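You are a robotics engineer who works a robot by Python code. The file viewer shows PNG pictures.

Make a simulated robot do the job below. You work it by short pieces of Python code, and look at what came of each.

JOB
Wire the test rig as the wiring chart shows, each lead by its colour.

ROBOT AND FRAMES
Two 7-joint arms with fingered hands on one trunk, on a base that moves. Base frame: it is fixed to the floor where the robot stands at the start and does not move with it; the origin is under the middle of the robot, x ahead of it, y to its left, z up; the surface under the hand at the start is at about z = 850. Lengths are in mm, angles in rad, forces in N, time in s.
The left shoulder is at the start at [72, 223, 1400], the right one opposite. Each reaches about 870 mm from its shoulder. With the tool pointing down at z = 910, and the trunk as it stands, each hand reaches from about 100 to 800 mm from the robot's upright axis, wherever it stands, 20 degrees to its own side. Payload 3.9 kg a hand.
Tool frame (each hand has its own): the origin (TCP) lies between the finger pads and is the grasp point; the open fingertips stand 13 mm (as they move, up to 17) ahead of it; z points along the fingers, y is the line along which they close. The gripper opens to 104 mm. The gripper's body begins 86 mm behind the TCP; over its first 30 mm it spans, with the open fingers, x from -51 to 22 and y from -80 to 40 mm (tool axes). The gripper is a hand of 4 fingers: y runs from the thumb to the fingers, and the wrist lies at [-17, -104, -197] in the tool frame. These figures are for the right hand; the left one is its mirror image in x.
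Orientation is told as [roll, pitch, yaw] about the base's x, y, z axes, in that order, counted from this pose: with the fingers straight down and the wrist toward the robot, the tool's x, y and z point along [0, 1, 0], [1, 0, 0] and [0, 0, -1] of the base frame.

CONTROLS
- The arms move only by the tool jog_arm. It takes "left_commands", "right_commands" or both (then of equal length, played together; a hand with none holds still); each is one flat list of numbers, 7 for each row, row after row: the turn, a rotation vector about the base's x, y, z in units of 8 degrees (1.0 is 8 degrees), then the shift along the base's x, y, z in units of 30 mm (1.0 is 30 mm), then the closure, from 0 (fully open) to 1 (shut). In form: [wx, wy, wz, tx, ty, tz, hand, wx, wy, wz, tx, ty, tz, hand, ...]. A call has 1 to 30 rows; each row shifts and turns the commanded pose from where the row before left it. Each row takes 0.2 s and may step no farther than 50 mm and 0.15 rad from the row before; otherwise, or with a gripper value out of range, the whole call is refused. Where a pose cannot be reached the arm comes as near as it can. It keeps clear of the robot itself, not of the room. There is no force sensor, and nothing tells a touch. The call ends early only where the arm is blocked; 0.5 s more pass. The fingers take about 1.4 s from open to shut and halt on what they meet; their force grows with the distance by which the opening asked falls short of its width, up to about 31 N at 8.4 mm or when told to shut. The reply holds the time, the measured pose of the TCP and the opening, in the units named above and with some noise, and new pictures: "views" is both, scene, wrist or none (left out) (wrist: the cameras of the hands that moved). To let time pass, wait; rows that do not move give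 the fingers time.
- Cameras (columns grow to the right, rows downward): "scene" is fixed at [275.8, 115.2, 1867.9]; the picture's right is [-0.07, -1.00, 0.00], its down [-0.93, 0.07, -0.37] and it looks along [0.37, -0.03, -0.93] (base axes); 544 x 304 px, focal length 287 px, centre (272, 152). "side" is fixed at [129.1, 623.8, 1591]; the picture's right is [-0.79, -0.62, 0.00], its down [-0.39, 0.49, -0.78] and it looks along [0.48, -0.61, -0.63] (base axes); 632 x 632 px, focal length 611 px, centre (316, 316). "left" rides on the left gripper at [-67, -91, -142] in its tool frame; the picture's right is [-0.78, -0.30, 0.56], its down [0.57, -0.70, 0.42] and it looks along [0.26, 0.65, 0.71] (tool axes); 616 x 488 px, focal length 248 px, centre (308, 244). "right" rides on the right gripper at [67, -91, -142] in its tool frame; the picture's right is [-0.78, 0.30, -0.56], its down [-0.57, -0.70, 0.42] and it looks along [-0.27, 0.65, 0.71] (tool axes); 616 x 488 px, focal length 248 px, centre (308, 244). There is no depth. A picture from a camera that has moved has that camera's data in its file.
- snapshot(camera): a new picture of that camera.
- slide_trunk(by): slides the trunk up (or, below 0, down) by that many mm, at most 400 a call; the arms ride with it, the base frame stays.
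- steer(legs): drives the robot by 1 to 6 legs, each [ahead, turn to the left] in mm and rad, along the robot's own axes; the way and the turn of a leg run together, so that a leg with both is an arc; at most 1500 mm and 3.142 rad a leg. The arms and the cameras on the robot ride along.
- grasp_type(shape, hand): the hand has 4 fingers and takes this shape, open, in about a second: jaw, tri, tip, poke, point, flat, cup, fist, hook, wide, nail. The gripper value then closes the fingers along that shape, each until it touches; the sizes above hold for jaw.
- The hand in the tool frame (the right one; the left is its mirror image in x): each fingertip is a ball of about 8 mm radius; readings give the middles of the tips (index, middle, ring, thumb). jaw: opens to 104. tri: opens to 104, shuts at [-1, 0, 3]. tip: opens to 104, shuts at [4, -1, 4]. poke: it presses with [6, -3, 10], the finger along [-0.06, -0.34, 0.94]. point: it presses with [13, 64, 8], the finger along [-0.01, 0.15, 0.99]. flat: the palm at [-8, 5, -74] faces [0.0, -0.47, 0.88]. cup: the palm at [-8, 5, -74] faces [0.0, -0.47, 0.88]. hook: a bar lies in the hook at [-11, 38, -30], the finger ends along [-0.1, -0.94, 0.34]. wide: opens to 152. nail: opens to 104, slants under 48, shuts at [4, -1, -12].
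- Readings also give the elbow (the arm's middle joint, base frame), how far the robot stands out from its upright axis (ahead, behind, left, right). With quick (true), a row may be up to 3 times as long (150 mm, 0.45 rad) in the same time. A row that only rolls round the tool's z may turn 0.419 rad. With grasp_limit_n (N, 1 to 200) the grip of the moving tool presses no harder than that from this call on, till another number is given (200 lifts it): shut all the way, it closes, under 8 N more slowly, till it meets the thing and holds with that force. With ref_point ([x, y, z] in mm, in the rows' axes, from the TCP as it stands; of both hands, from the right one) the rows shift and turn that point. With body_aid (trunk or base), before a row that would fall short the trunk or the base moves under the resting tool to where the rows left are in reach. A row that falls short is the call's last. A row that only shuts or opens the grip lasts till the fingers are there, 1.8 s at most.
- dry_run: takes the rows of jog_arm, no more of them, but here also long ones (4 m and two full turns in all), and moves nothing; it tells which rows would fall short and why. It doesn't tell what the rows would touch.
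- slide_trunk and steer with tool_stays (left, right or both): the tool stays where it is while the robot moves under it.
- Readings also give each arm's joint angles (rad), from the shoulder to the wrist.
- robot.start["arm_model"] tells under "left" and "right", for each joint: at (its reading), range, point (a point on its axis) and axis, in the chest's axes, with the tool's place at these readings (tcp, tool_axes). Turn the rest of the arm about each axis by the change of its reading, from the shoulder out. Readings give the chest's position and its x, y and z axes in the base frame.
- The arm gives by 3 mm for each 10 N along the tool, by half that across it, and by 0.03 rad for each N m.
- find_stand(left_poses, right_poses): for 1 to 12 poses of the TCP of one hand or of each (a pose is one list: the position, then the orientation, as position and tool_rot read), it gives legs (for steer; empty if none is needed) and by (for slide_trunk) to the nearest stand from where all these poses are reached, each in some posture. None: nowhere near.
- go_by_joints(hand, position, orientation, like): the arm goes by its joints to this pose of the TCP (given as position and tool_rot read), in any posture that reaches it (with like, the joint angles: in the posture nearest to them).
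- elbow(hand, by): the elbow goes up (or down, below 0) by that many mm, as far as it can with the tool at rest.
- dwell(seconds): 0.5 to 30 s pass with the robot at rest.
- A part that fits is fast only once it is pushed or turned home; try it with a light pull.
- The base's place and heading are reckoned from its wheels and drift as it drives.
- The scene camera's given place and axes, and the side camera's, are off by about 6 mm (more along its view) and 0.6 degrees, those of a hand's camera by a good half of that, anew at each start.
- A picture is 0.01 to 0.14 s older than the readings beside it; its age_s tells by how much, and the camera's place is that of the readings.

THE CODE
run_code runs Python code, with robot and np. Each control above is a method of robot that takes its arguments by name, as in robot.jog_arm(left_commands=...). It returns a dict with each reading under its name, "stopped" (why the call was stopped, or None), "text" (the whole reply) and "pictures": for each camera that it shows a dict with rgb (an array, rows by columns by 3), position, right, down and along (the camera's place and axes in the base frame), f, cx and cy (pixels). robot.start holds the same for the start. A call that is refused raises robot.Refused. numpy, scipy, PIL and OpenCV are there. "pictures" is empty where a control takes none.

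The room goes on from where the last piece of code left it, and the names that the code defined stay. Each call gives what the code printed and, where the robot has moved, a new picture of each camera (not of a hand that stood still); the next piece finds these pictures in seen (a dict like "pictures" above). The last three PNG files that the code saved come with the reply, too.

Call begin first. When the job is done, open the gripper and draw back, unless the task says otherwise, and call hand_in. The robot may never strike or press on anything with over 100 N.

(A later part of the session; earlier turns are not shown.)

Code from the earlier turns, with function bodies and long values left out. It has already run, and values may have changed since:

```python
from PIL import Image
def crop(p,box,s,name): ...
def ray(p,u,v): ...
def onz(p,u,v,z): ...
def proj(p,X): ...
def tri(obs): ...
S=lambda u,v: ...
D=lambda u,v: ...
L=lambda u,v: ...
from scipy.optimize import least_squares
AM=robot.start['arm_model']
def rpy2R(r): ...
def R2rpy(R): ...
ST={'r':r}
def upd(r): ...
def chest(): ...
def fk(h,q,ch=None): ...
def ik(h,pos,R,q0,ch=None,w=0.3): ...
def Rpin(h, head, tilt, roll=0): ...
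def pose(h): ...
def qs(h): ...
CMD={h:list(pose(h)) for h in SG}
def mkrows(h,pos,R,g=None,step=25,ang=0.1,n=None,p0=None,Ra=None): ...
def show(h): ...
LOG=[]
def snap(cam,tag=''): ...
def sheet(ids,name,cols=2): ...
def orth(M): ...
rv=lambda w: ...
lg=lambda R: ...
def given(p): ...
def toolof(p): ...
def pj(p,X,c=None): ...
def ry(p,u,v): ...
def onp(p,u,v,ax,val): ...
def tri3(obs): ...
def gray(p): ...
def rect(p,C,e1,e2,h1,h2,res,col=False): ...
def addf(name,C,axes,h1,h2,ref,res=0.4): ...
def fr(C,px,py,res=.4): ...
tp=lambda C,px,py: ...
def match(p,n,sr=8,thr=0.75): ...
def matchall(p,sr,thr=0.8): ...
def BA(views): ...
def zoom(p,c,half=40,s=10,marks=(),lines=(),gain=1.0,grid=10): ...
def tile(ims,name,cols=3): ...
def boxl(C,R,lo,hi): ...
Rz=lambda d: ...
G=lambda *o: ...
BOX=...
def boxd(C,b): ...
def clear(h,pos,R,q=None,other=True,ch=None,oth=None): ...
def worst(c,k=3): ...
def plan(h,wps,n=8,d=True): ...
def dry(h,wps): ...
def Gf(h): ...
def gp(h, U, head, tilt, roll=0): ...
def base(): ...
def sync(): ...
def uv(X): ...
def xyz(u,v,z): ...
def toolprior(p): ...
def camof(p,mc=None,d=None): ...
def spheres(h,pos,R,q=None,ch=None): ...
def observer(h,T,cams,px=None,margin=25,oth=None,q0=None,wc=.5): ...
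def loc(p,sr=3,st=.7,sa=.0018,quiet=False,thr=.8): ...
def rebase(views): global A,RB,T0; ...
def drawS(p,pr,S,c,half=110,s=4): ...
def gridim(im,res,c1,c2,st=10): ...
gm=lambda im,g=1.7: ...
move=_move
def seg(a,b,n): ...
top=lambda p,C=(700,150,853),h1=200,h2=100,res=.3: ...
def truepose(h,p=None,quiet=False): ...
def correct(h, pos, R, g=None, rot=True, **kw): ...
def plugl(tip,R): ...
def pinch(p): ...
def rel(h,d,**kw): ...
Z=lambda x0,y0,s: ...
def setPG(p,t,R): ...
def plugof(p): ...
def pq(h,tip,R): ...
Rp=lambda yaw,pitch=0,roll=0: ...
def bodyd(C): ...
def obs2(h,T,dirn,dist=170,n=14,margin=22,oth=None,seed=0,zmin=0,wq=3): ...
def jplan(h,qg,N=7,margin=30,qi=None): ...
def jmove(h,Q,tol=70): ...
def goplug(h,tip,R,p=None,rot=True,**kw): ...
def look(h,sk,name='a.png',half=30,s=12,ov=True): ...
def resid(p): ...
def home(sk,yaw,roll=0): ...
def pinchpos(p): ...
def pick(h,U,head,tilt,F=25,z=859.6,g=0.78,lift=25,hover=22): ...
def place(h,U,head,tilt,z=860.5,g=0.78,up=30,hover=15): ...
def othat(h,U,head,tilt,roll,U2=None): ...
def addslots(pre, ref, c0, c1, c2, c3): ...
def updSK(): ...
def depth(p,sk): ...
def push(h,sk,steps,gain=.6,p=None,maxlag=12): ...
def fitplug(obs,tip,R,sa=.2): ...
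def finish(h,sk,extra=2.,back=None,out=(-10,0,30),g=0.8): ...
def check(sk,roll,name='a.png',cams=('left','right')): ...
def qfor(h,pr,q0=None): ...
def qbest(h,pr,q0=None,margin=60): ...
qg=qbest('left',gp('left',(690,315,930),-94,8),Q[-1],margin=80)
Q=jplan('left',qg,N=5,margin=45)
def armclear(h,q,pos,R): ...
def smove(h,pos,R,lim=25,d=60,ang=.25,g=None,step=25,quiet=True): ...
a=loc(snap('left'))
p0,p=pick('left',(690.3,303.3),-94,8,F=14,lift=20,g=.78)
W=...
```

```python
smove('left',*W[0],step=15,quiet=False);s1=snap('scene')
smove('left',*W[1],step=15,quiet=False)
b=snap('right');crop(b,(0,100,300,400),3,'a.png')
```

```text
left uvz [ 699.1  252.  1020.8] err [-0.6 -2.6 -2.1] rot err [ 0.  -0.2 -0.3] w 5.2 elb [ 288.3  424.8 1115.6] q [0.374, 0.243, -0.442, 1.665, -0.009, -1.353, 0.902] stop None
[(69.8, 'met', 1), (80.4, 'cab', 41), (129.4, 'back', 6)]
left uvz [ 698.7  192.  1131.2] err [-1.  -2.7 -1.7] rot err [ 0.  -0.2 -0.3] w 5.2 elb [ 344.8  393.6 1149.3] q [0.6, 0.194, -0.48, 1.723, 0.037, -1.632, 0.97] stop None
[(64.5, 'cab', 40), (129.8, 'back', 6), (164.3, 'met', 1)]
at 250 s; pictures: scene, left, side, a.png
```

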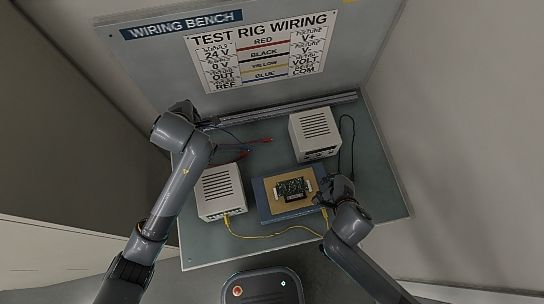

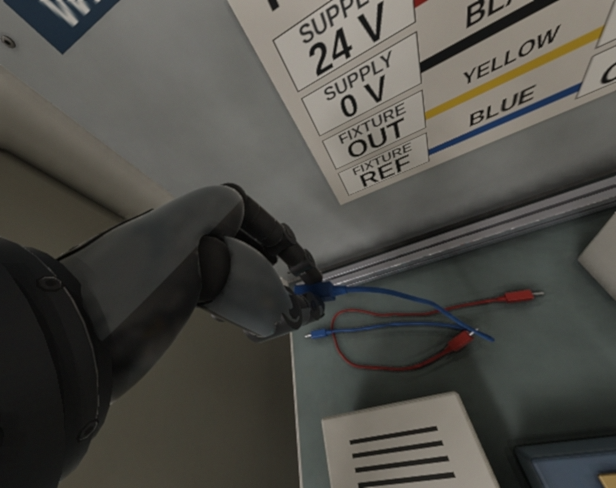

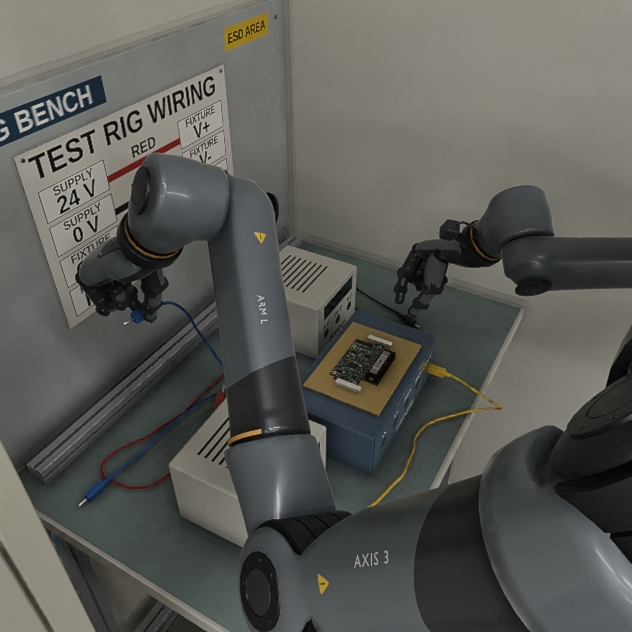

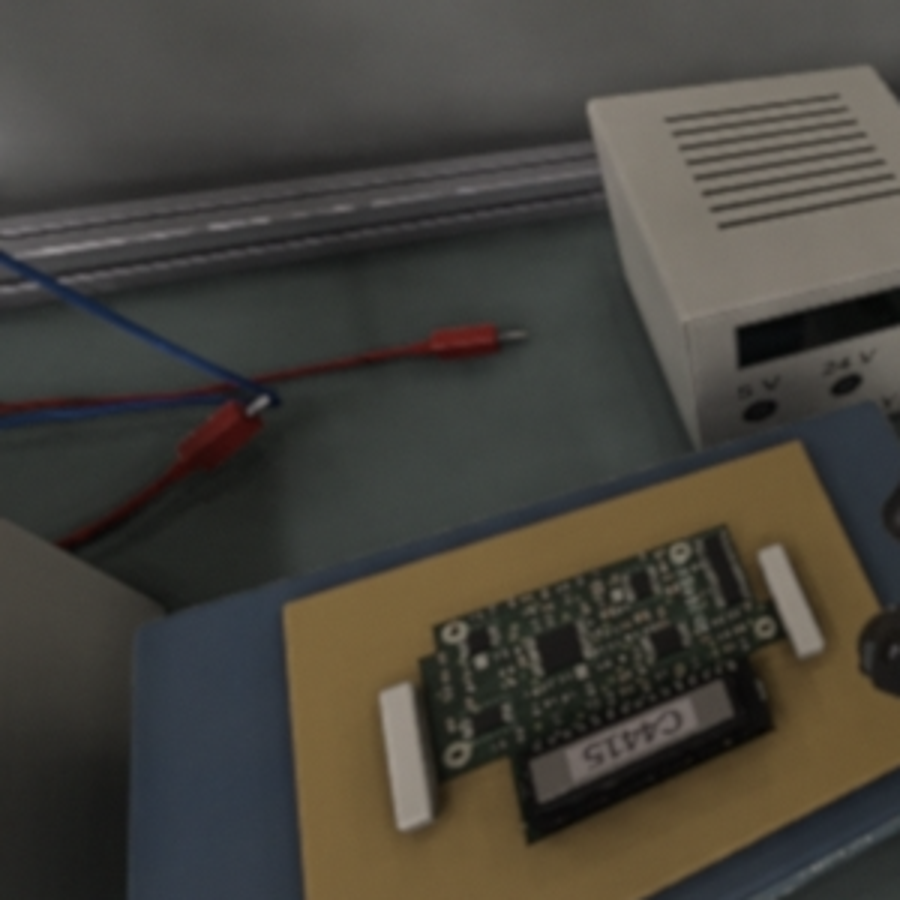

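```python
W2=[gp('left',(690,140,1120),-100,12),gp('left',(680,90,1110),-105,16)]
plan('left',W2)
ims=[]
for w in W2:
    smove('left',*w,step=10,quiet=False);b=snap('right');a=snap('left');ims+=[zoom(b,(90,230),70,5,gain=1.4,grid=20),zoom(a,pj(a,(700,60,880)),70,5,gain=1.4,grid=20)]
tile(ims,'a.png',2)
```

```text
left q [0.6, 0.14, -0.51, 1.69, 0.09, -1.56, 0.95] e 0.0 elb [ 342.6  377.8 1149. ] min clear [(64.7, 'cab', 40), (129.4, 'back', 6), (153.5, 'met', 1)]
left q [0.61, 0.09, -0.54, 1.64, 0.13, -1.49, 0.95] e 0.0 elb [ 340.7  359.9 1148.6] min clear [(76.8, 'cab', 40), (138.6, 'back', 6), (142.9, 'met', 1)]
every row is in reach
left uvz [ 688.4  143.2 1121.6] err [-1.9 -1.7 -0.9] rot err [-0.1 -0.1 -0. ] w 5.2 elb [ 348.5  391.1 1151.7] q [0.618, 0.199, -0.557, 1.712, 0.134, -1.555, 1.014] stop None
[(62.3, 'cab', 40), (139.7, 'back', 6), (152.0, 'met', 1)]
left uvz [ 679.4   92.4 1111.1] err [-1.3 -2.5 -1.1] rot err [-0.4 -0.5  0.2] w 5.2 elb [ 356.8  389.1 1163.3] q [0.66, 0.209, -0.644, 1.674, 0.232, -1.456, 1.079] stop None
[(56.8, 'cab', 40), (141.8, 'met', 1), (148.4, 'back', 6)]
at 254 s; pictures: scene, left, side, a.png
```

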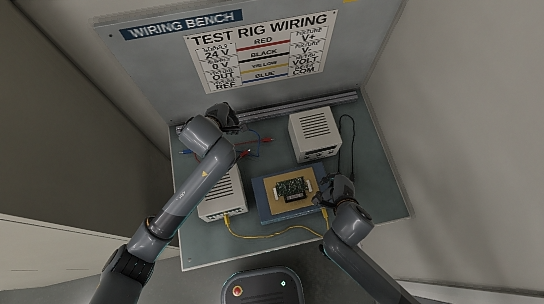

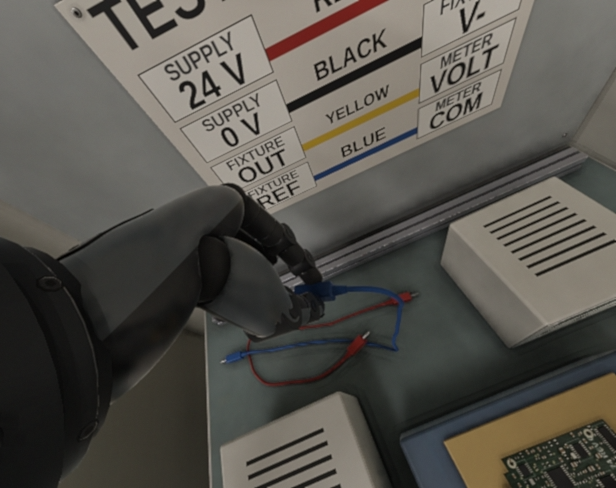

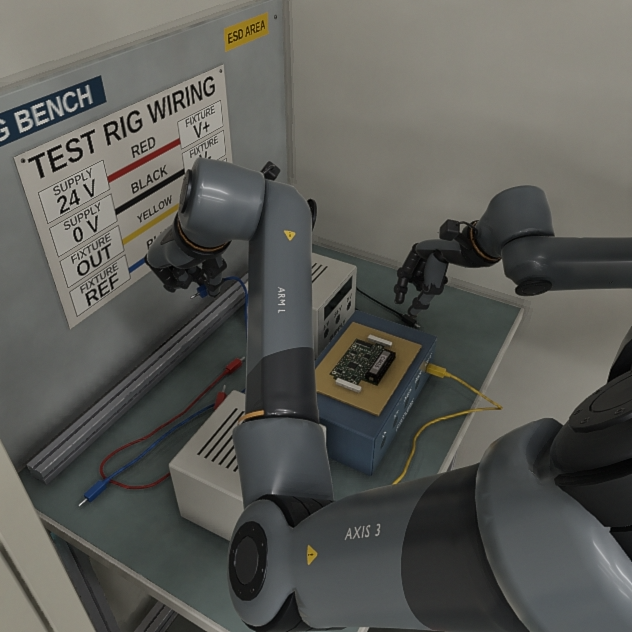

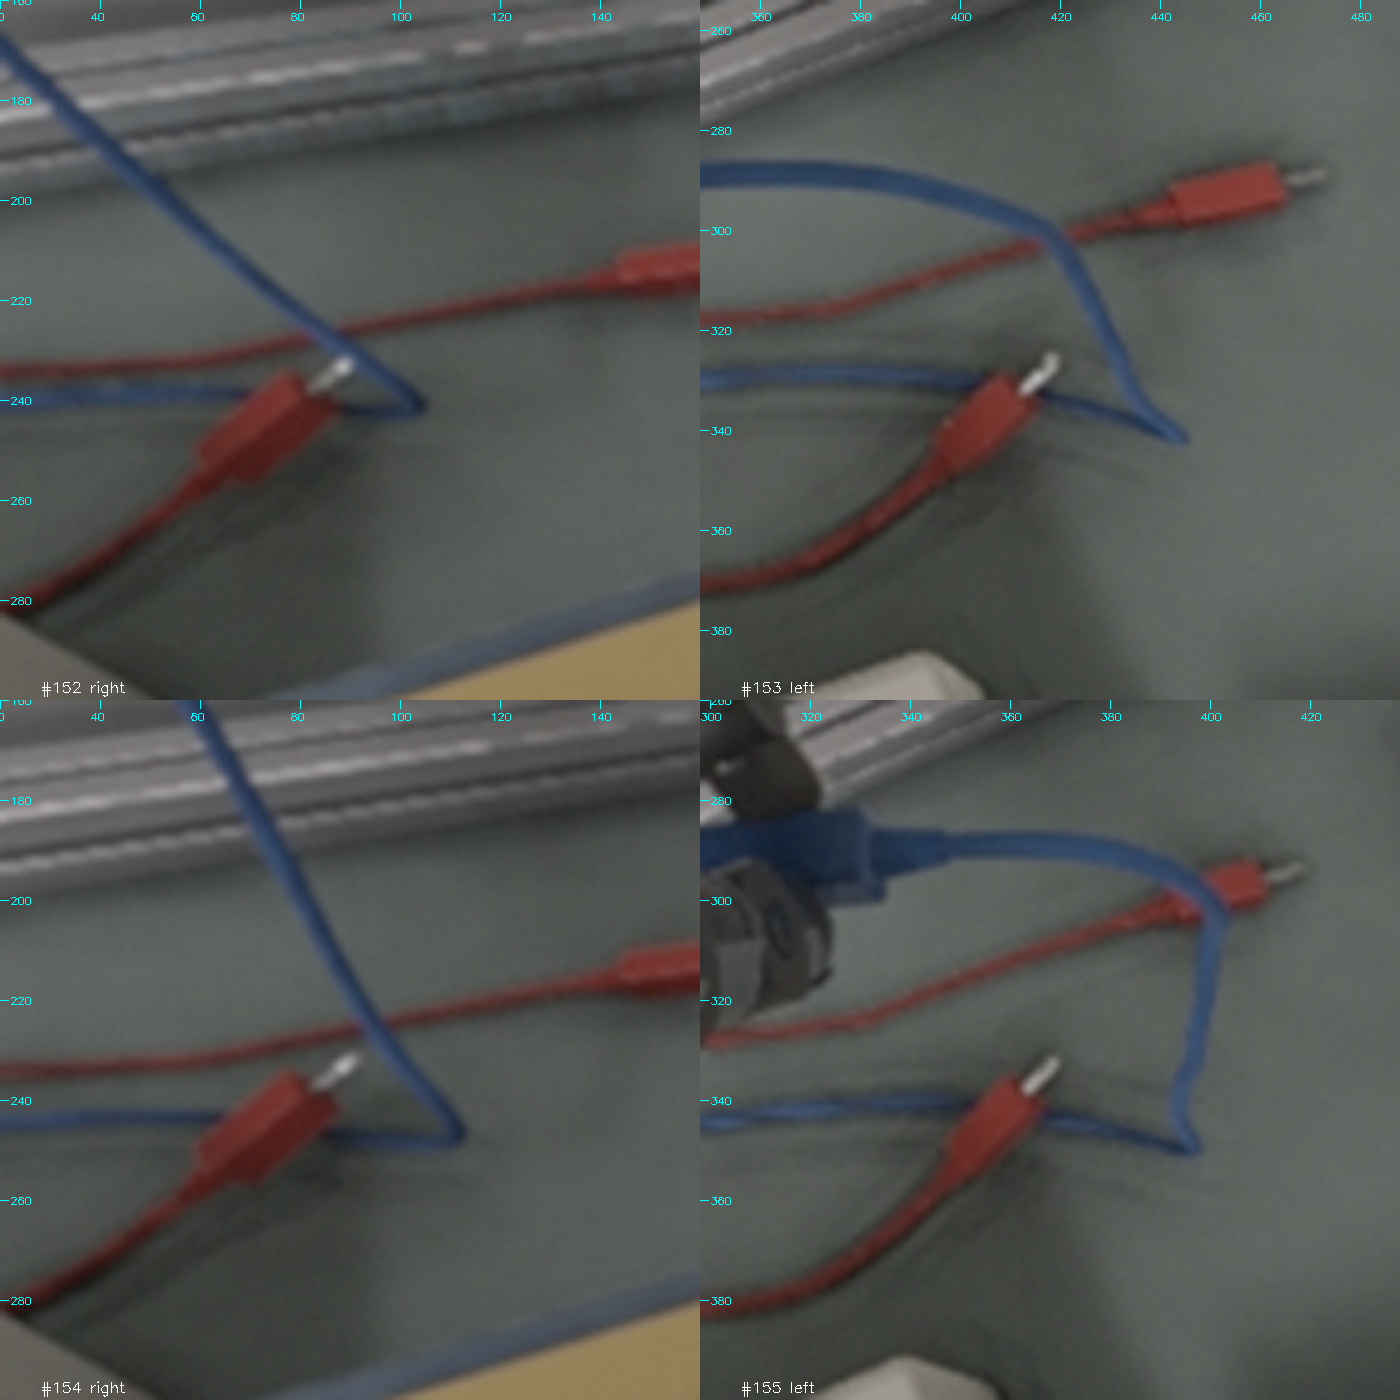

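```python
b=loc(LOG[154]);a=loc(LOG[155])
print('tip',tri3([(b,90,231.5),(a,369.5,331.5)]));print('rear',tri3([(b,63,253),(a,349.5,351.5)]));print('blue bend',tri3([(b,112.5,247.5),(a,397.5,350.5)]))
```

```text
loc 154 right 34 med 0.09 max 0.64 [-0.3 -1.  -0.3] [0.5 1.2 0.5]
loc 155 left 22 med 0.07 max 0.83 [-0.3  0.9 -0.3] [ 0.5 -0.9  0.5]
tip (array([693.4,  61.2, 891.1]), [[0.5, -0.6], [-0.6, 0.8]])
rear (array([684.2,  99.6, 872.3]), [[-0.1, 0.1], [0.1, -0.1]])
blue bend (array([655.9,  37.8, 894.3]), [[0.5, -0.7], [-0.5, 0.8]])
at 254 s; pictures: none, as the robot has not moved
```

```python
W2=[gp('left',(720,100,1100),-85,16),gp('left',(735,110,1110),-60,22)]
plan('left',W2)
ims=[]
for w in W2:
    smove('left',*w,step=10,quiet=False);b=snap('right');a=snap('left');ims+=[zoom(b,(90,210),70,5,gain=1.4,grid=20),zoom(a,pj(a,(700,60,880)),70,5,gain=1.4,grid=20)]
tile(ims,'a.png',2)
```

```text
left q [0.73, 0.13, -0.64, 1.47, 0.06, -1.51, 1.36] e 0.0 elb [ 368.5  362.1 1172.2] min clear [(56.3, 'cab', 40), (110.1, 'back', 6), (142.9, 'met', 1)]
left q [0.76, 0.03, -0.61, 1.37, -0.12, -1.64, 1.75] e 0.0 elb [ 366.8  333.1 1175.7] min clear [(69.7, 'cab', 40), (107.1, 'back', 6), (149.3, 'met', 1)]
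every row is in reach
left uvz [ 717.4  103.7 1100.6] err [-1.7 -1.3 -1.6] rot err [-0.2 -0.1 -0.3] w 5.2 elb [ 378.2  381.3 1182.9] q [0.766, 0.211, -0.724, 1.501, 0.15, -1.501, 1.436] stop None
[(47.3, 'cab', 40), (112.0, 'back', 6), (145.1, 'met', 1)]
left uvz [ 730.7  113.7 1109.5] err [-1.5 -0.8 -2.2] rot err [ 0.3 -0.3 -0. ] w 5.2 elb [ 395.9  377.1 1204.3] q [0.869, 0.23, -0.834, 1.435, 0.147, -1.644, 1.95] stop None
[(38.9, 'cab', 40), (108.8, 'back', 6), (161.3, 'met', 1)]
at 259 s; pictures: scene, left, side, a.png
```

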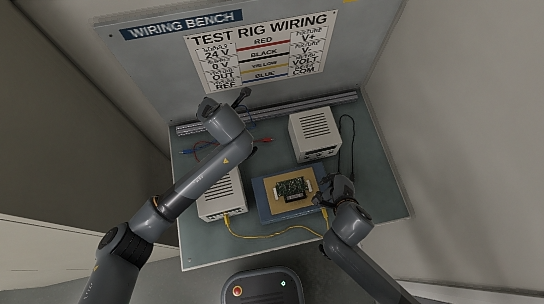

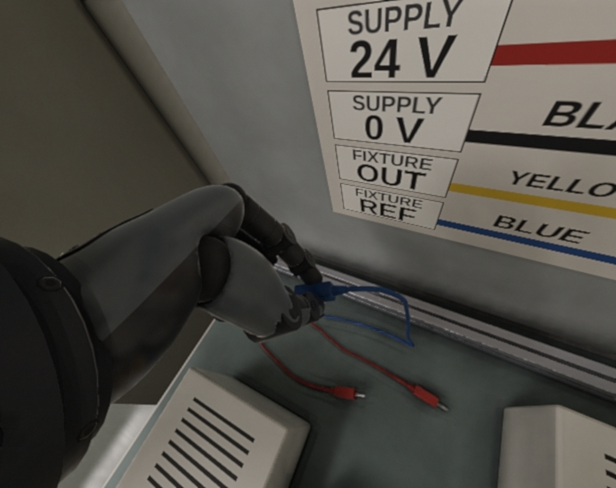

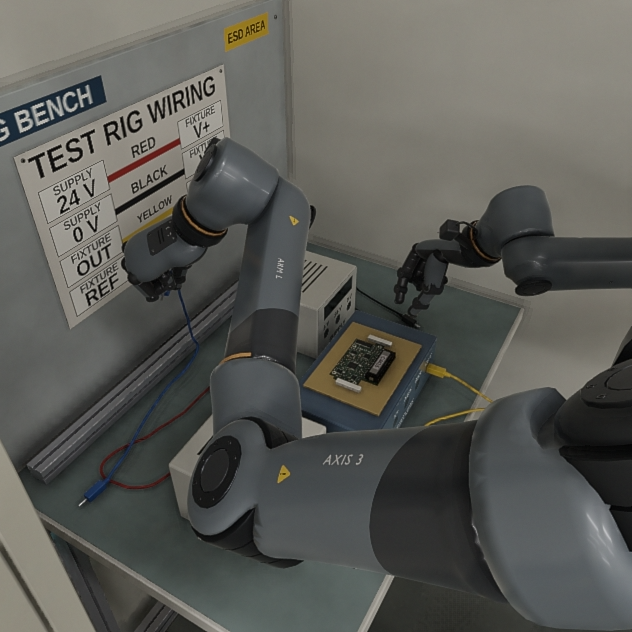

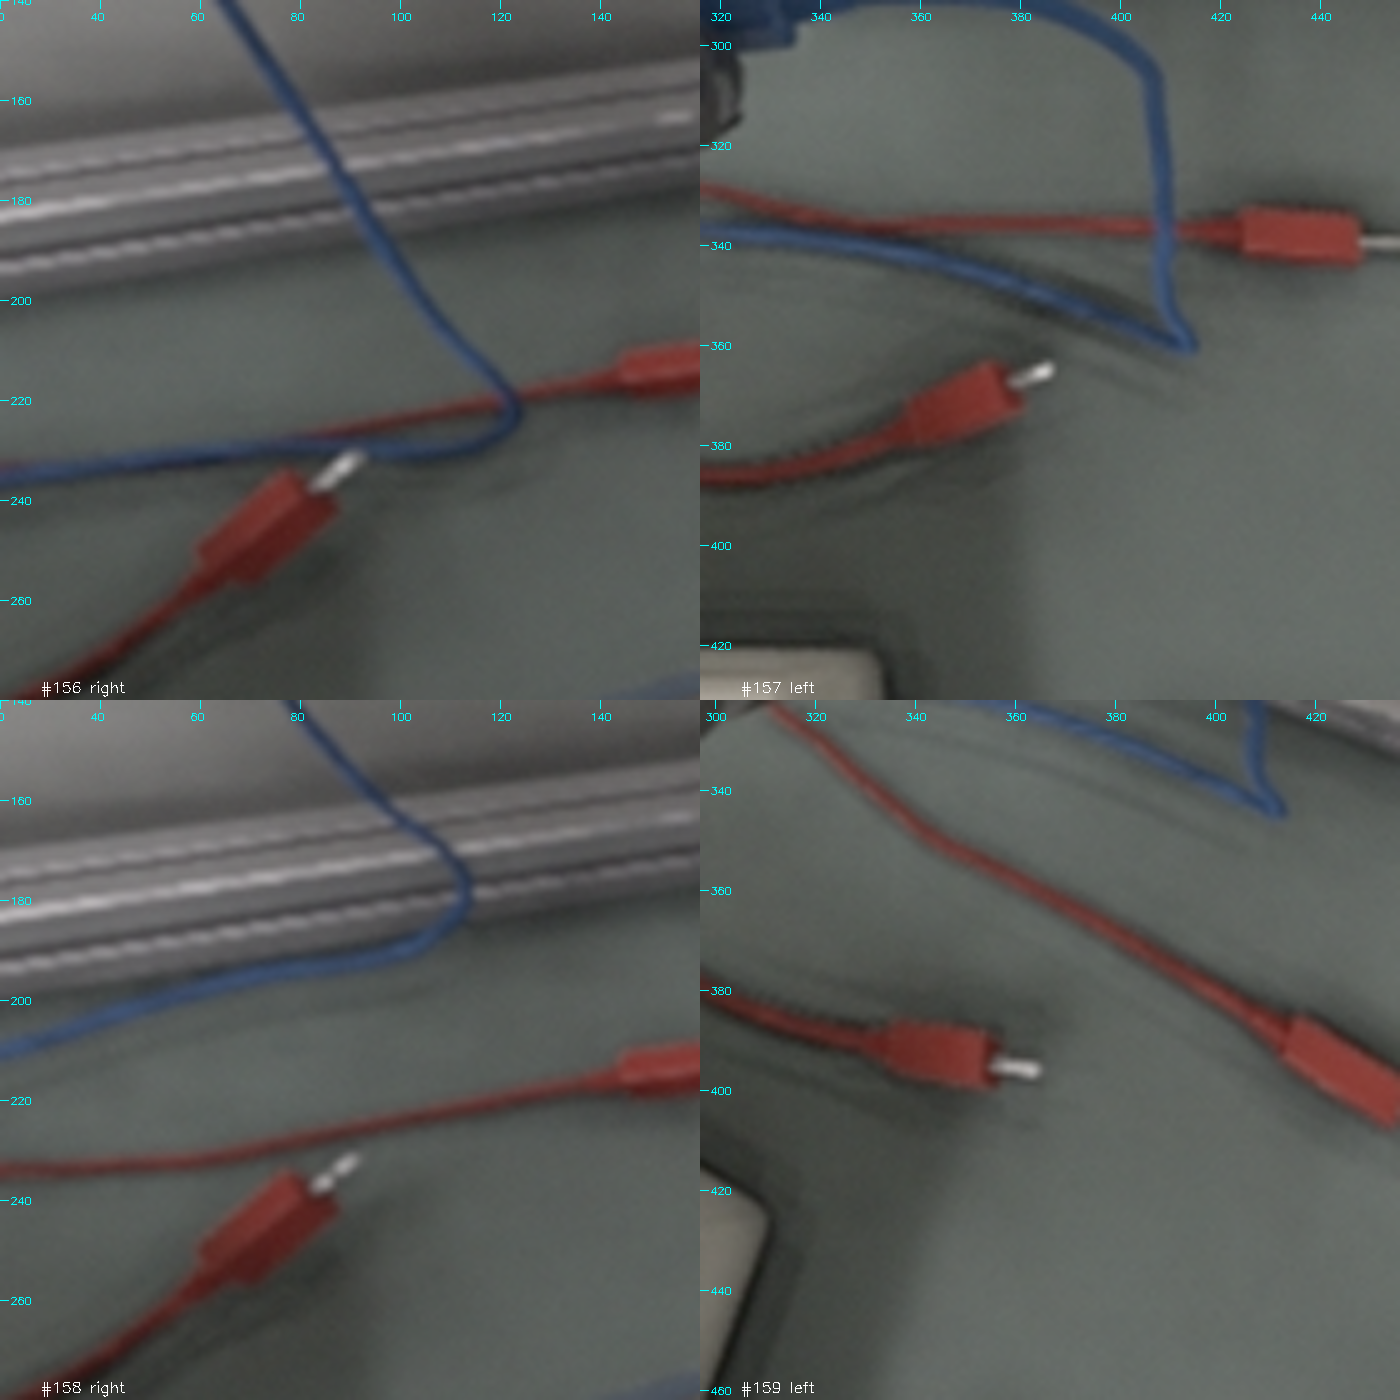

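```python
import inspect
show('left'); show('right')
from PIL import Image
for c in ['scene','side','left']:
    p=snap(c)
    Image.fromarray(p['rgb']).resize((p['rgb'].shape[1]*2,p['rgb'].shape[0]*2),Image.LANCZOS).save(f'/tmp/c_{c}.png')
```

```text
left uvz [ 730.7  113.7 1109.5] err [-1.5 -0.8 -2.2] rot err [ 0.3 -0.3 -0. ] w 5.2 elb [ 395.9  377.1 1204.3] q [0.869, 0.23, -0.834, 1.435, 0.147, -1.644, 1.95] stop None
right uvz [ 465.9 -120.4 1020.6] err [-2.   3.6 -0.8] rot err [-0.   0.1  0.2] w 17.8 elb [  12.  -252.1 1184.1] q [-0.419, 0.846, -0.339, 2.403, 0.044, -1.15, 1.63] stop None
at 261 s; pictures: c_scene.png, c_side.png, c_left.png
```

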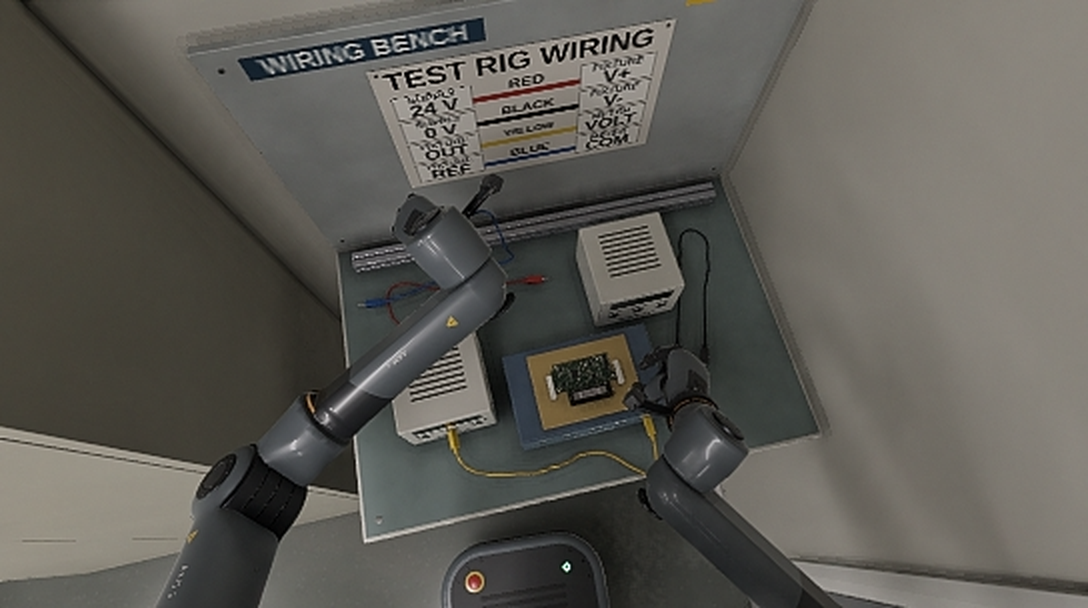

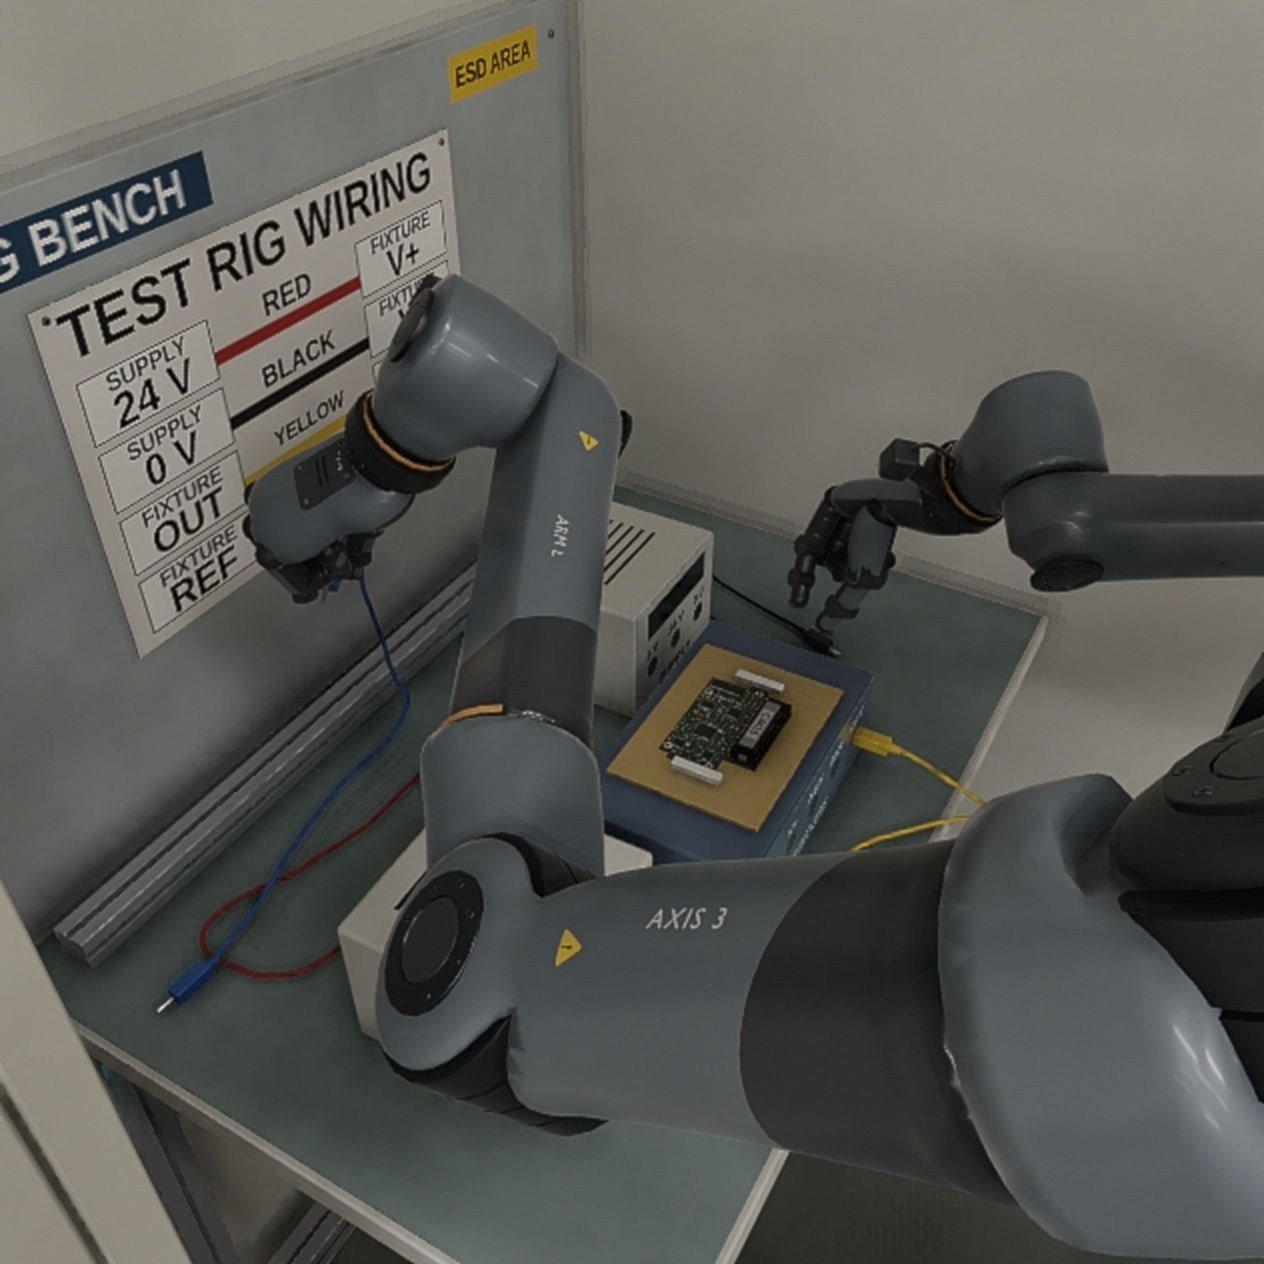

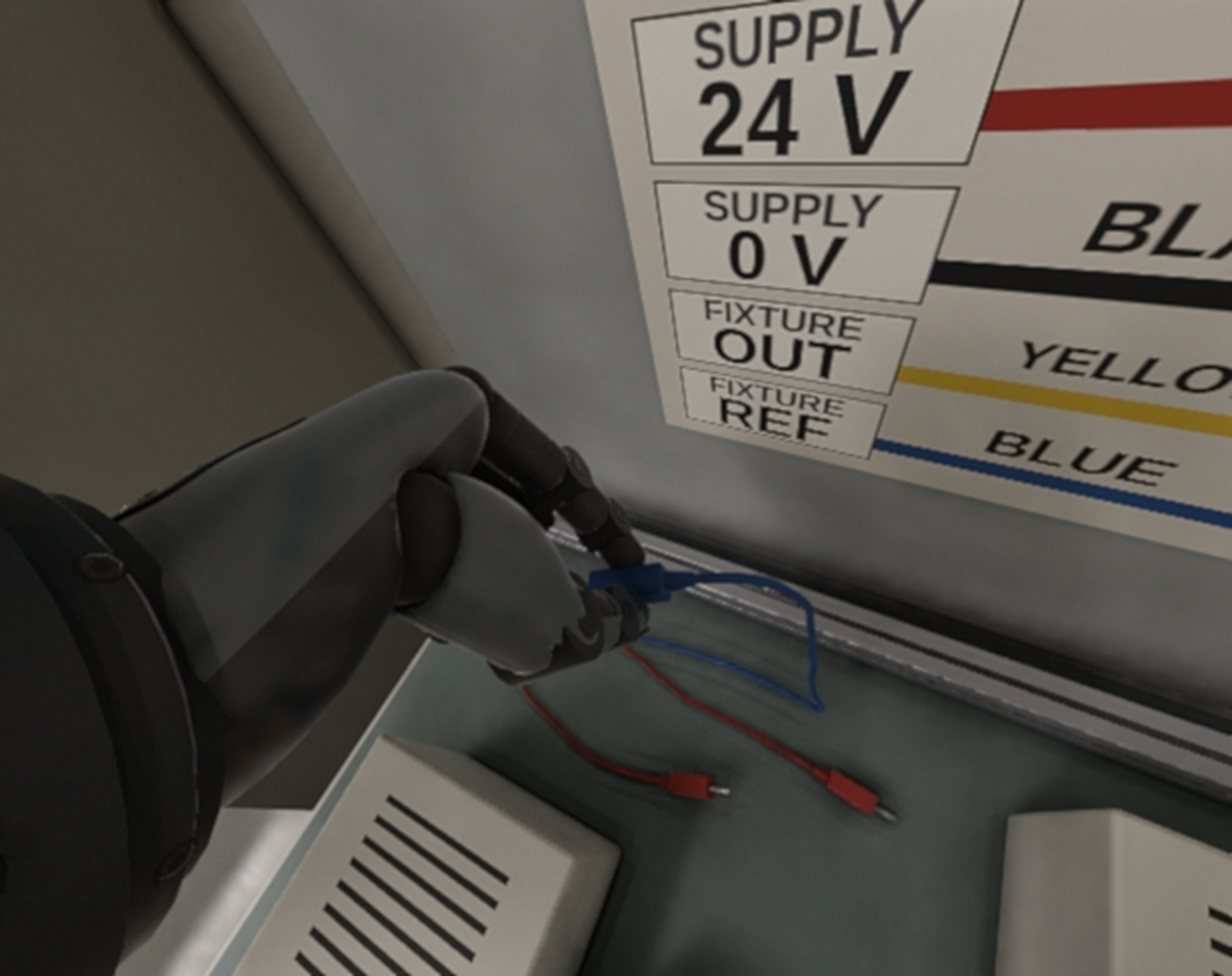

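```python
print(BOX)
W=[gp('left',(670,170,1110),-60,15),gp('left',(620,300,1090),-65,8),gp('left',(540,325,1010),-45,8),gp('left',(400,305,900),-28,8)]
plan('left',W)
```

```text
{'fix': (array([425. , -44.9, 850. ]), array([[ 1., -0.,  0.],
       [ 0.,  1.,  0.],
       [ 0.,  0.,  1.]]), (0, -125, 0), (150, 125, 85)), 'pcb': (array([425. , -44.9, 850. ]), array([[ 1., -0.,  0.],
       [ 0.,  1.,  0.],
       [ 0.,  0.,  1.]]), (12, -86, 0), (140, 86, 106)), 'met': (array([478.8, 187.8, 850. ]), array([[ 1., -0.,  0.],
       [ 0.,  1.,  0.],
       [ 0.,  0.,  1.]]), (0, -75, 0), (150, 75, 115)), 'sup': (array([ 613.4, -174.4,  850. ]), array([[ 1., -0.,  0.],
       [ 0.,  1.,  0.],
       [ 0.,  0.,  1.]]), (0, -75, 0), (150, 75, 115)), 'table': (array([0., 0., 0.]), array([[1., 0., 0.],
       [0., 1., 0.],
       [0., 0., 1.]]), (340, -440, 820), (900, 365, 850)), 'wall': (array([0., 0., 0.]), array([[1., 0., 0.],
       [0., 1., 0.],
       [0., 0., 1.]]), (-900, -700, 0), (1500, -440, 2500)), 'back': (array([0., 0., 0.]), array([[1., 0., 0.],
       [0., 1., 0.],
       [0., 0., 1.]]), (875, -700, 0), (1500, 365, 2500)), 'cab': (array([0., 0., 0.]), array([[1., 0., 0.],
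       [0., 1., 0.],
       [0., 0., 1.]]), (470, 475, 0), (1500, 1500, 2500))}
left q [0.73, 0.36, -0.82, 1.75, 0.13, -1.87, 1.88] e 0.0 elb [ 373.3  424.  1179.1] min clear [(24.3, 'cab', 40), (115.0, 'back', 6), (139.6, 'met', 1)]
left q [0.45, 0.68, -0.71, 2.1, 0.17, -1.85, 1.69] e 0.0 elb [ 309.5  530.2 1170.2] min clear [(24.5, 'cab', 40), (120.0, 'met', 1), (175.9, 'back', 6)]
left q [0.21, 0.63, -0.82, 2.14, -0.06, -1.96, 2.04] e 0.0 elb [ 242.2  530.5 1133.7] min clear [(47.4, 'cab', 41), (59.5, 'met', 1), (152.0, 'table', 0)]
left q [-0.12, 0.49, -1.04, 2.03, -0.36, -1.97, 2.45] e 0.0 elb [ 136.5  501.8 1102.8] min clear [(29.2, 'met', 12), (42.0, 'table', 0), (89.9, 'cab', 31)]
every row is in reach
at 261 s; pictures: scene, side
```

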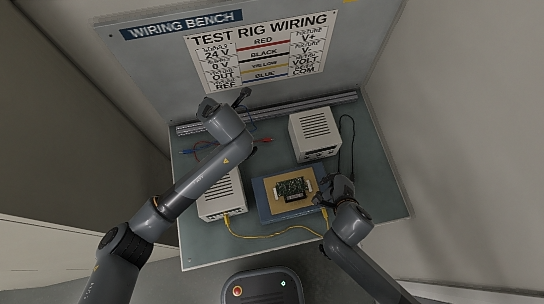

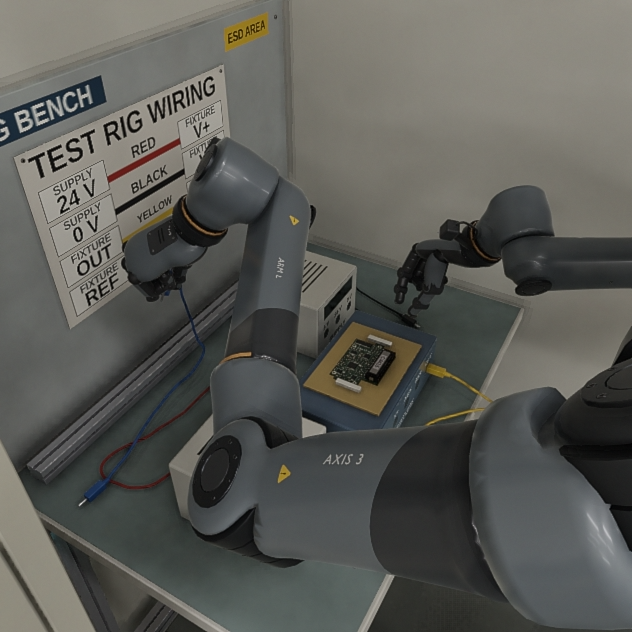

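```python
W=[gp('left',(640,120,1110),-60,24),gp('left',(590,230,1110),-60,24),gp('left',(560,320,1080),-55,20),gp('left',(480,320,990),-40,14),gp('left',(400,305,900),-28,8)]
plan('left',W)
```

```text
left q [0.66, 0.3, -0.87, 1.83, 0.04, -1.82, 2.02] e 0.0 elb [ 356.3  411.1 1160.3] min clear [(36.3, 'cab', 40), (119.0, 'back', 6), (137.1, 'met', 1)]
left q [0.38, 0.56, -0.76, 2.22, 0.04, -1.83, 1.94] e 0.0 elb [ 292.4  504.1 1143. ] min clear [(45.8, 'cab', 40), (137.0, 'met', 0), (169.4, 'arm', 37)]
left q [0.15, 0.73, -0.65, 2.34, 0.02, -1.78, 1.93] e 0.0 elb [ 229.7  559.9 1149.6] min clear [(75.2, 'cab', 31), (116.0, 'met', 1), (221.1, 'fix', 1)]
left q [0.01, 0.64, -0.89, 2.25, -0.24, -1.92, 2.21] e 0.0 elb [ 181.6  539.4 1124.1] min clear [(44.7, 'met', 1), (76.7, 'cab', 31), (132.0, 'table', 0)]
left q [-0.11, 0.49, -1.04, 2.03, -0.36, -1.98, 2.46] e 0.0 elb [ 138.6  503.2 1103.3] min clear [(40.0, 'met', 11), (42.0, 'table', 0), (99.3, 'cab', 31)]
every row is in reach
at 261 s; pictures: scene, side
```

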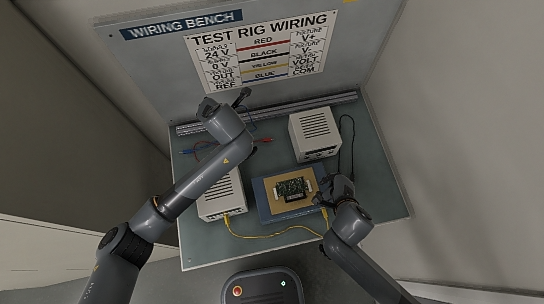

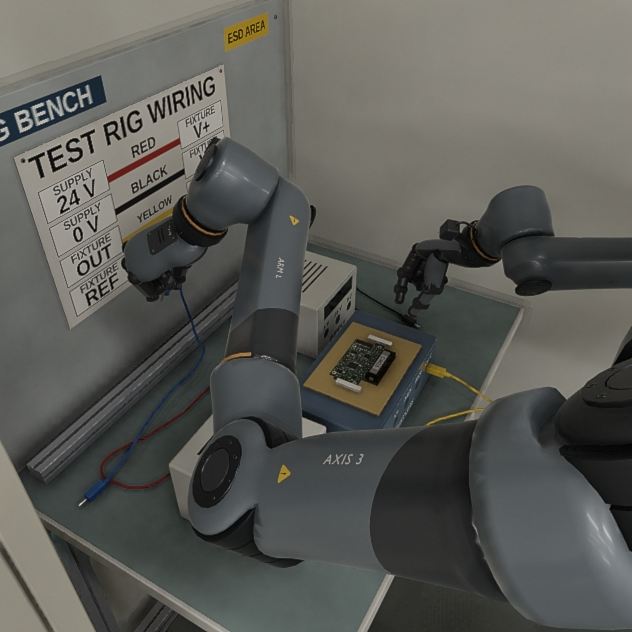

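```python
smove('left',*W[0],quiet=False)
smove('left',*W[1],quiet=False)
```

```text
left uvz [ 633.9  123.8 1111.2] err [-3.2 -0.9 -0.3] rot err [ 0.3 -0.2  0. ] w 5.6 elb [ 352.   408.  1158.4] q [0.653, 0.293, -0.878, 1.838, 0.03, -1.829, 2.018] stop None
[(47.9, 'cab', 40), (136.7, 'met', 1), (157.5, 'arm', 37)]
left uvz [ 583.3  235.8 1111.8] err [-4.1  0.9  0.3] rot err [ 0.2 -0.2 -0.1] w 5.1 elb [ 289.8  505.8 1141.6] q [0.37, 0.567, -0.766, 2.229, 0.023, -1.827, 1.941] stop None
[(83.1, 'cab', 41), (137.2, 'met', 1), (217.9, 'fix', 1)]
at 266 s; pictures: scene, left, side
```

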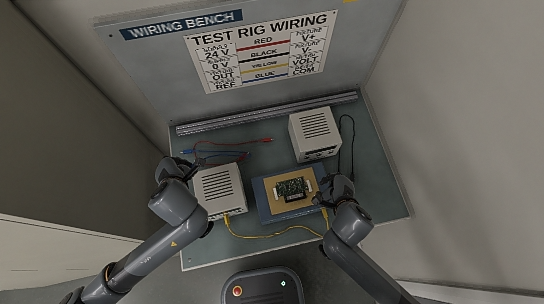

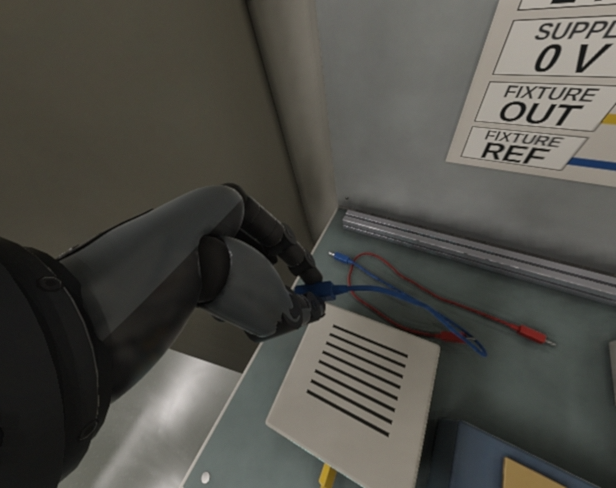

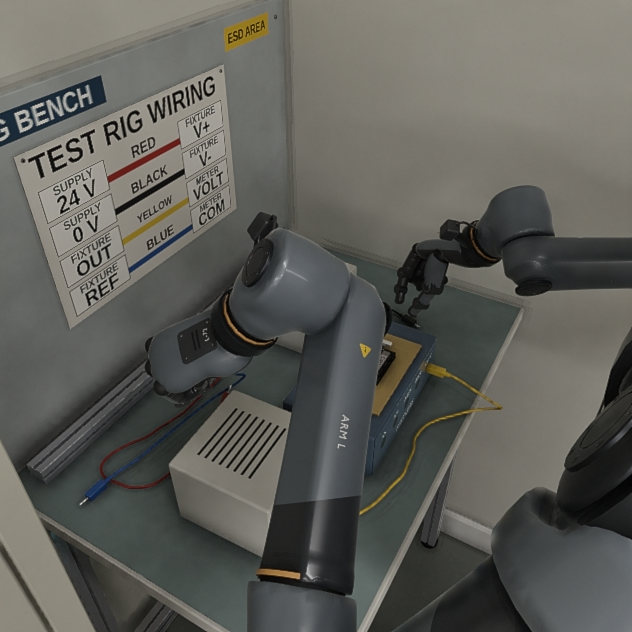

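```python
smove('left',*gp('left',(550,330,1090),-45,22),quiet=False)
smove('left',*gp('left',(440,345,1050),-25,20),quiet=False)
```

```text
left uvz [ 544.5  332.3 1090.2] err [-1.6 -1.3 -1.5] rot err [ 0.1 -0.1 -0.2] w 4.1 elb [ 225.5  548.5 1140.7] q [0.133, 0.688, -0.663, 2.363, -0.052, -1.897, 2.054] stop None
[(70.3, 'cab', 31), (126.8, 'met', 1), (230.5, 'table', 1)]
left uvz [ 434.5  344.8 1051.1] err [-0.6 -2.1 -0.8] rot err [ 0.4 -0.5  0.2] w 5.3 elb [  94.8  463.5 1096.2] q [-0.265, 0.337, -0.761, 2.381, -0.66, -2.007, 2.075] stop None
[(87.5, 'cab', 6), (108.1, 'met', 1), (191.1, 'table', 1)]
at 273 s; pictures: scene, left, side
```

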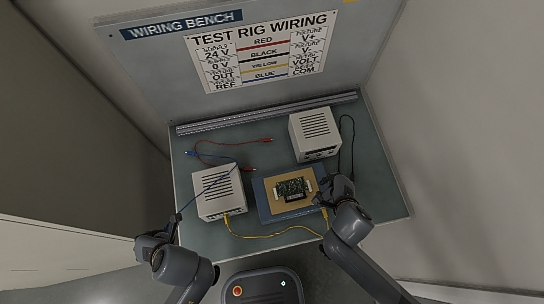

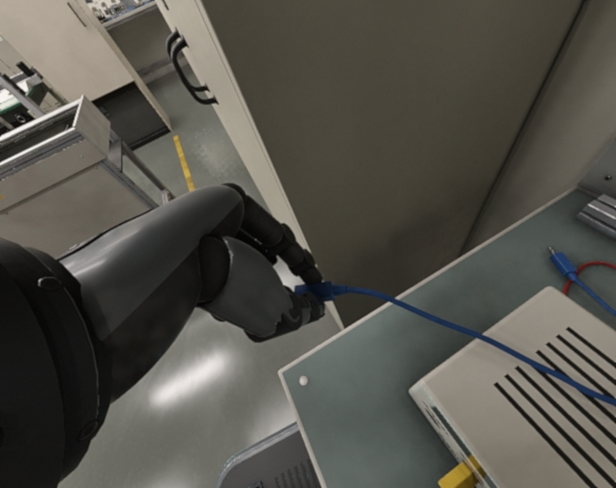

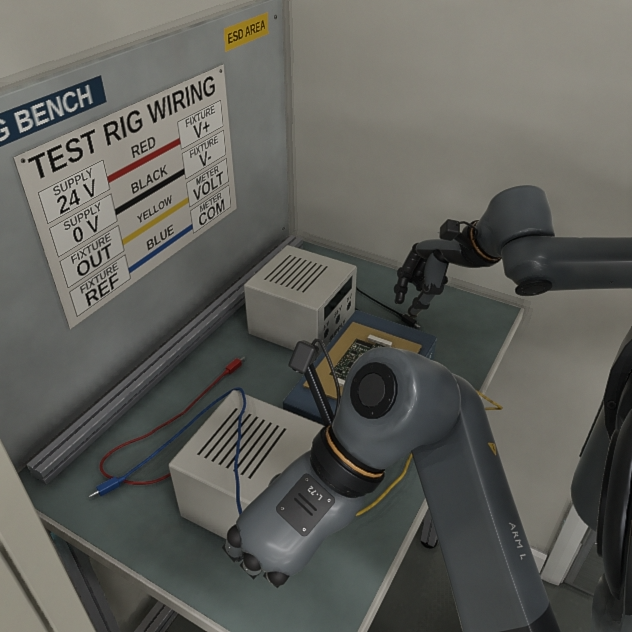

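```python
for U,hd in [((385,305,859.6),138),((380,295,859.6),128),((375,290,859.6),118)]:
    p_,R_=gp('right',U,hd,25);q,e=ik('right',p_,R_,qs('right'))
    c=clear('right',p_,R_,q);c.pop('arm',None)
    print(U,hd,q.round(2),round(e,1),worst(c))
smove('left',*gp('left',(410,330,960),-28,12),quiet=False)
smove('left',*gp('left',(385,305,890),-35,8),quiet=False)
p=loc(snap('left'));print(pinchpos(p))
zoom(p,pj(p,pinchpos(p)),60,8,gain=1.6).save('/tmp/a.png')
```

```text
(385, 305, 859.6) 138 [ 0.1  0.2 -1.2  1.7  0.2 -0.8  0.7] 0.0 [(1.6, 'table', 0), (12.1, 'met', 31), (93.4, 'fix', 37)]
(380, 295, 859.6) 128 [ 0.   0.2 -1.2  1.7 -0.  -0.8  0.9] 0.0 [(1.6, 'table', 0), (25.0, 'met', 31), (101.3, 'fix', 36)]
(375, 290, 859.6) 118 [-0.1  0.2 -1.2  1.7 -0.2 -0.8  1.1] 0.0 [(1.6, 'table', 0), (39.9, 'met', 31), (112.0, 'fix', 36)]
left uvz [403.  328.1 961. ] err [-2.2 -4.3 -1.5] rot err [ 0.1 -0.2 -0.4] w 5.3 elb [  41.2  431.8 1104.6] q [-0.436, 0.218, -0.764, 2.159, -0.771, -1.798, 2.026] stop None
[(82.0, 'met', 12), (100.4, 'table', 1), (114.8, 'cab', 6)]
left uvz [382.2 304.9 891.9] err [ 1.3 -2.3 -1. ] rot err [ 0.4 -0.  -0. ] w 5.2 elb [  37.  435. 1104.] q [-0.454, 0.234, -0.834, 1.967, -0.782, -1.674, 2.082] stop None
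[(30.9, 'table', 1), (88.8, 'met', 38), (142.1, 'fix', 38)]
loc 163 left 4 med 0.13 max 0.41 [-0.8  1.5 -0.6] [ 0.1 -0.   0.5]
[384.6 303.3 888.9]
Traceback (most recent call last):
  File "code90", line 9, in <module>
    zoom(p,pj(p,pinchpos(p)),60,8,gain=1.6).save('/tmp/a.png')
    ^^^^^^^^^^^^^^^^^^^^^^^^^^^^^^^^^^^^^^^^^^^^
AttributeError: 'numpy.ndarray' object has no attribute 'save'. Did you mean: 'ravel'?
at 279 s; pictures: scene, left, side
```

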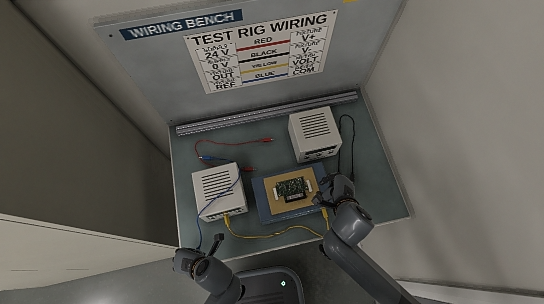

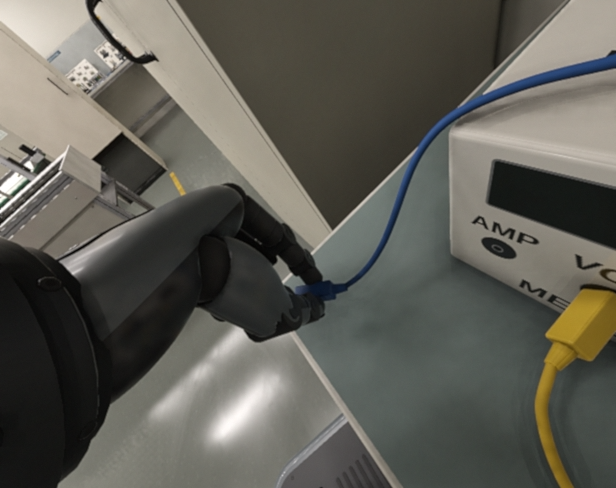

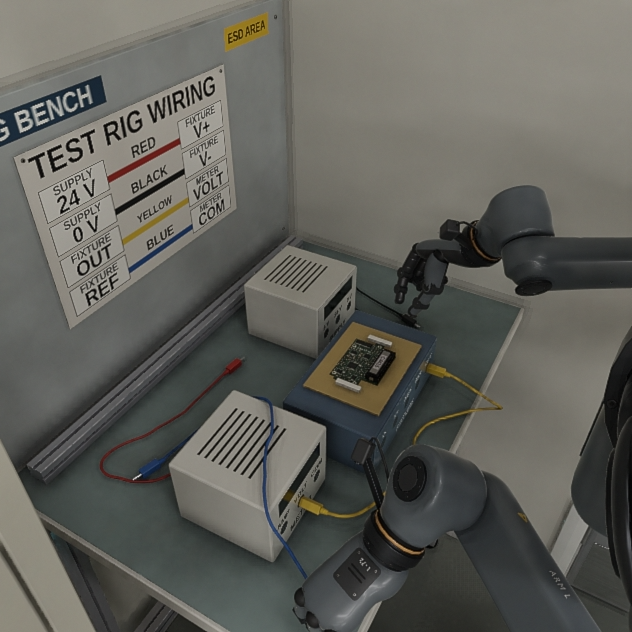

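```python
p=place('left',(382,295),-48,8)
tile([top(p,(385,290,862),50,50,0.125)],'/tmp/a.png',1)
show('left')
```

```text
loc 164 left 4 med 0.11 max 0.33 [-0.1  0.9 -0.2] [0.4 0.3 0.4]
loc 165 left 4 med 0.15 max 0.37 [ 0.3  1.1 -0.6] [0.9 0.7 0.7]
down at [382.5 295.6 860. ]
loc 166 left 4 med 0.10 max 0.26 [-0.1  0.5 -0.2] [0.3 0.2 0.2]
left uvz [379.5 299.  892.9] err [-1.2 -1.3 -1.1] rot err [ 0.  -0.1  0.1] w 22.0 elb [  37.9  472.4 1112.7] q [-0.45, 0.36, -0.887, 2.03, -0.75, -1.574, 1.984] stop None
at 285 s; pictures: scene, left, side, a.png
```

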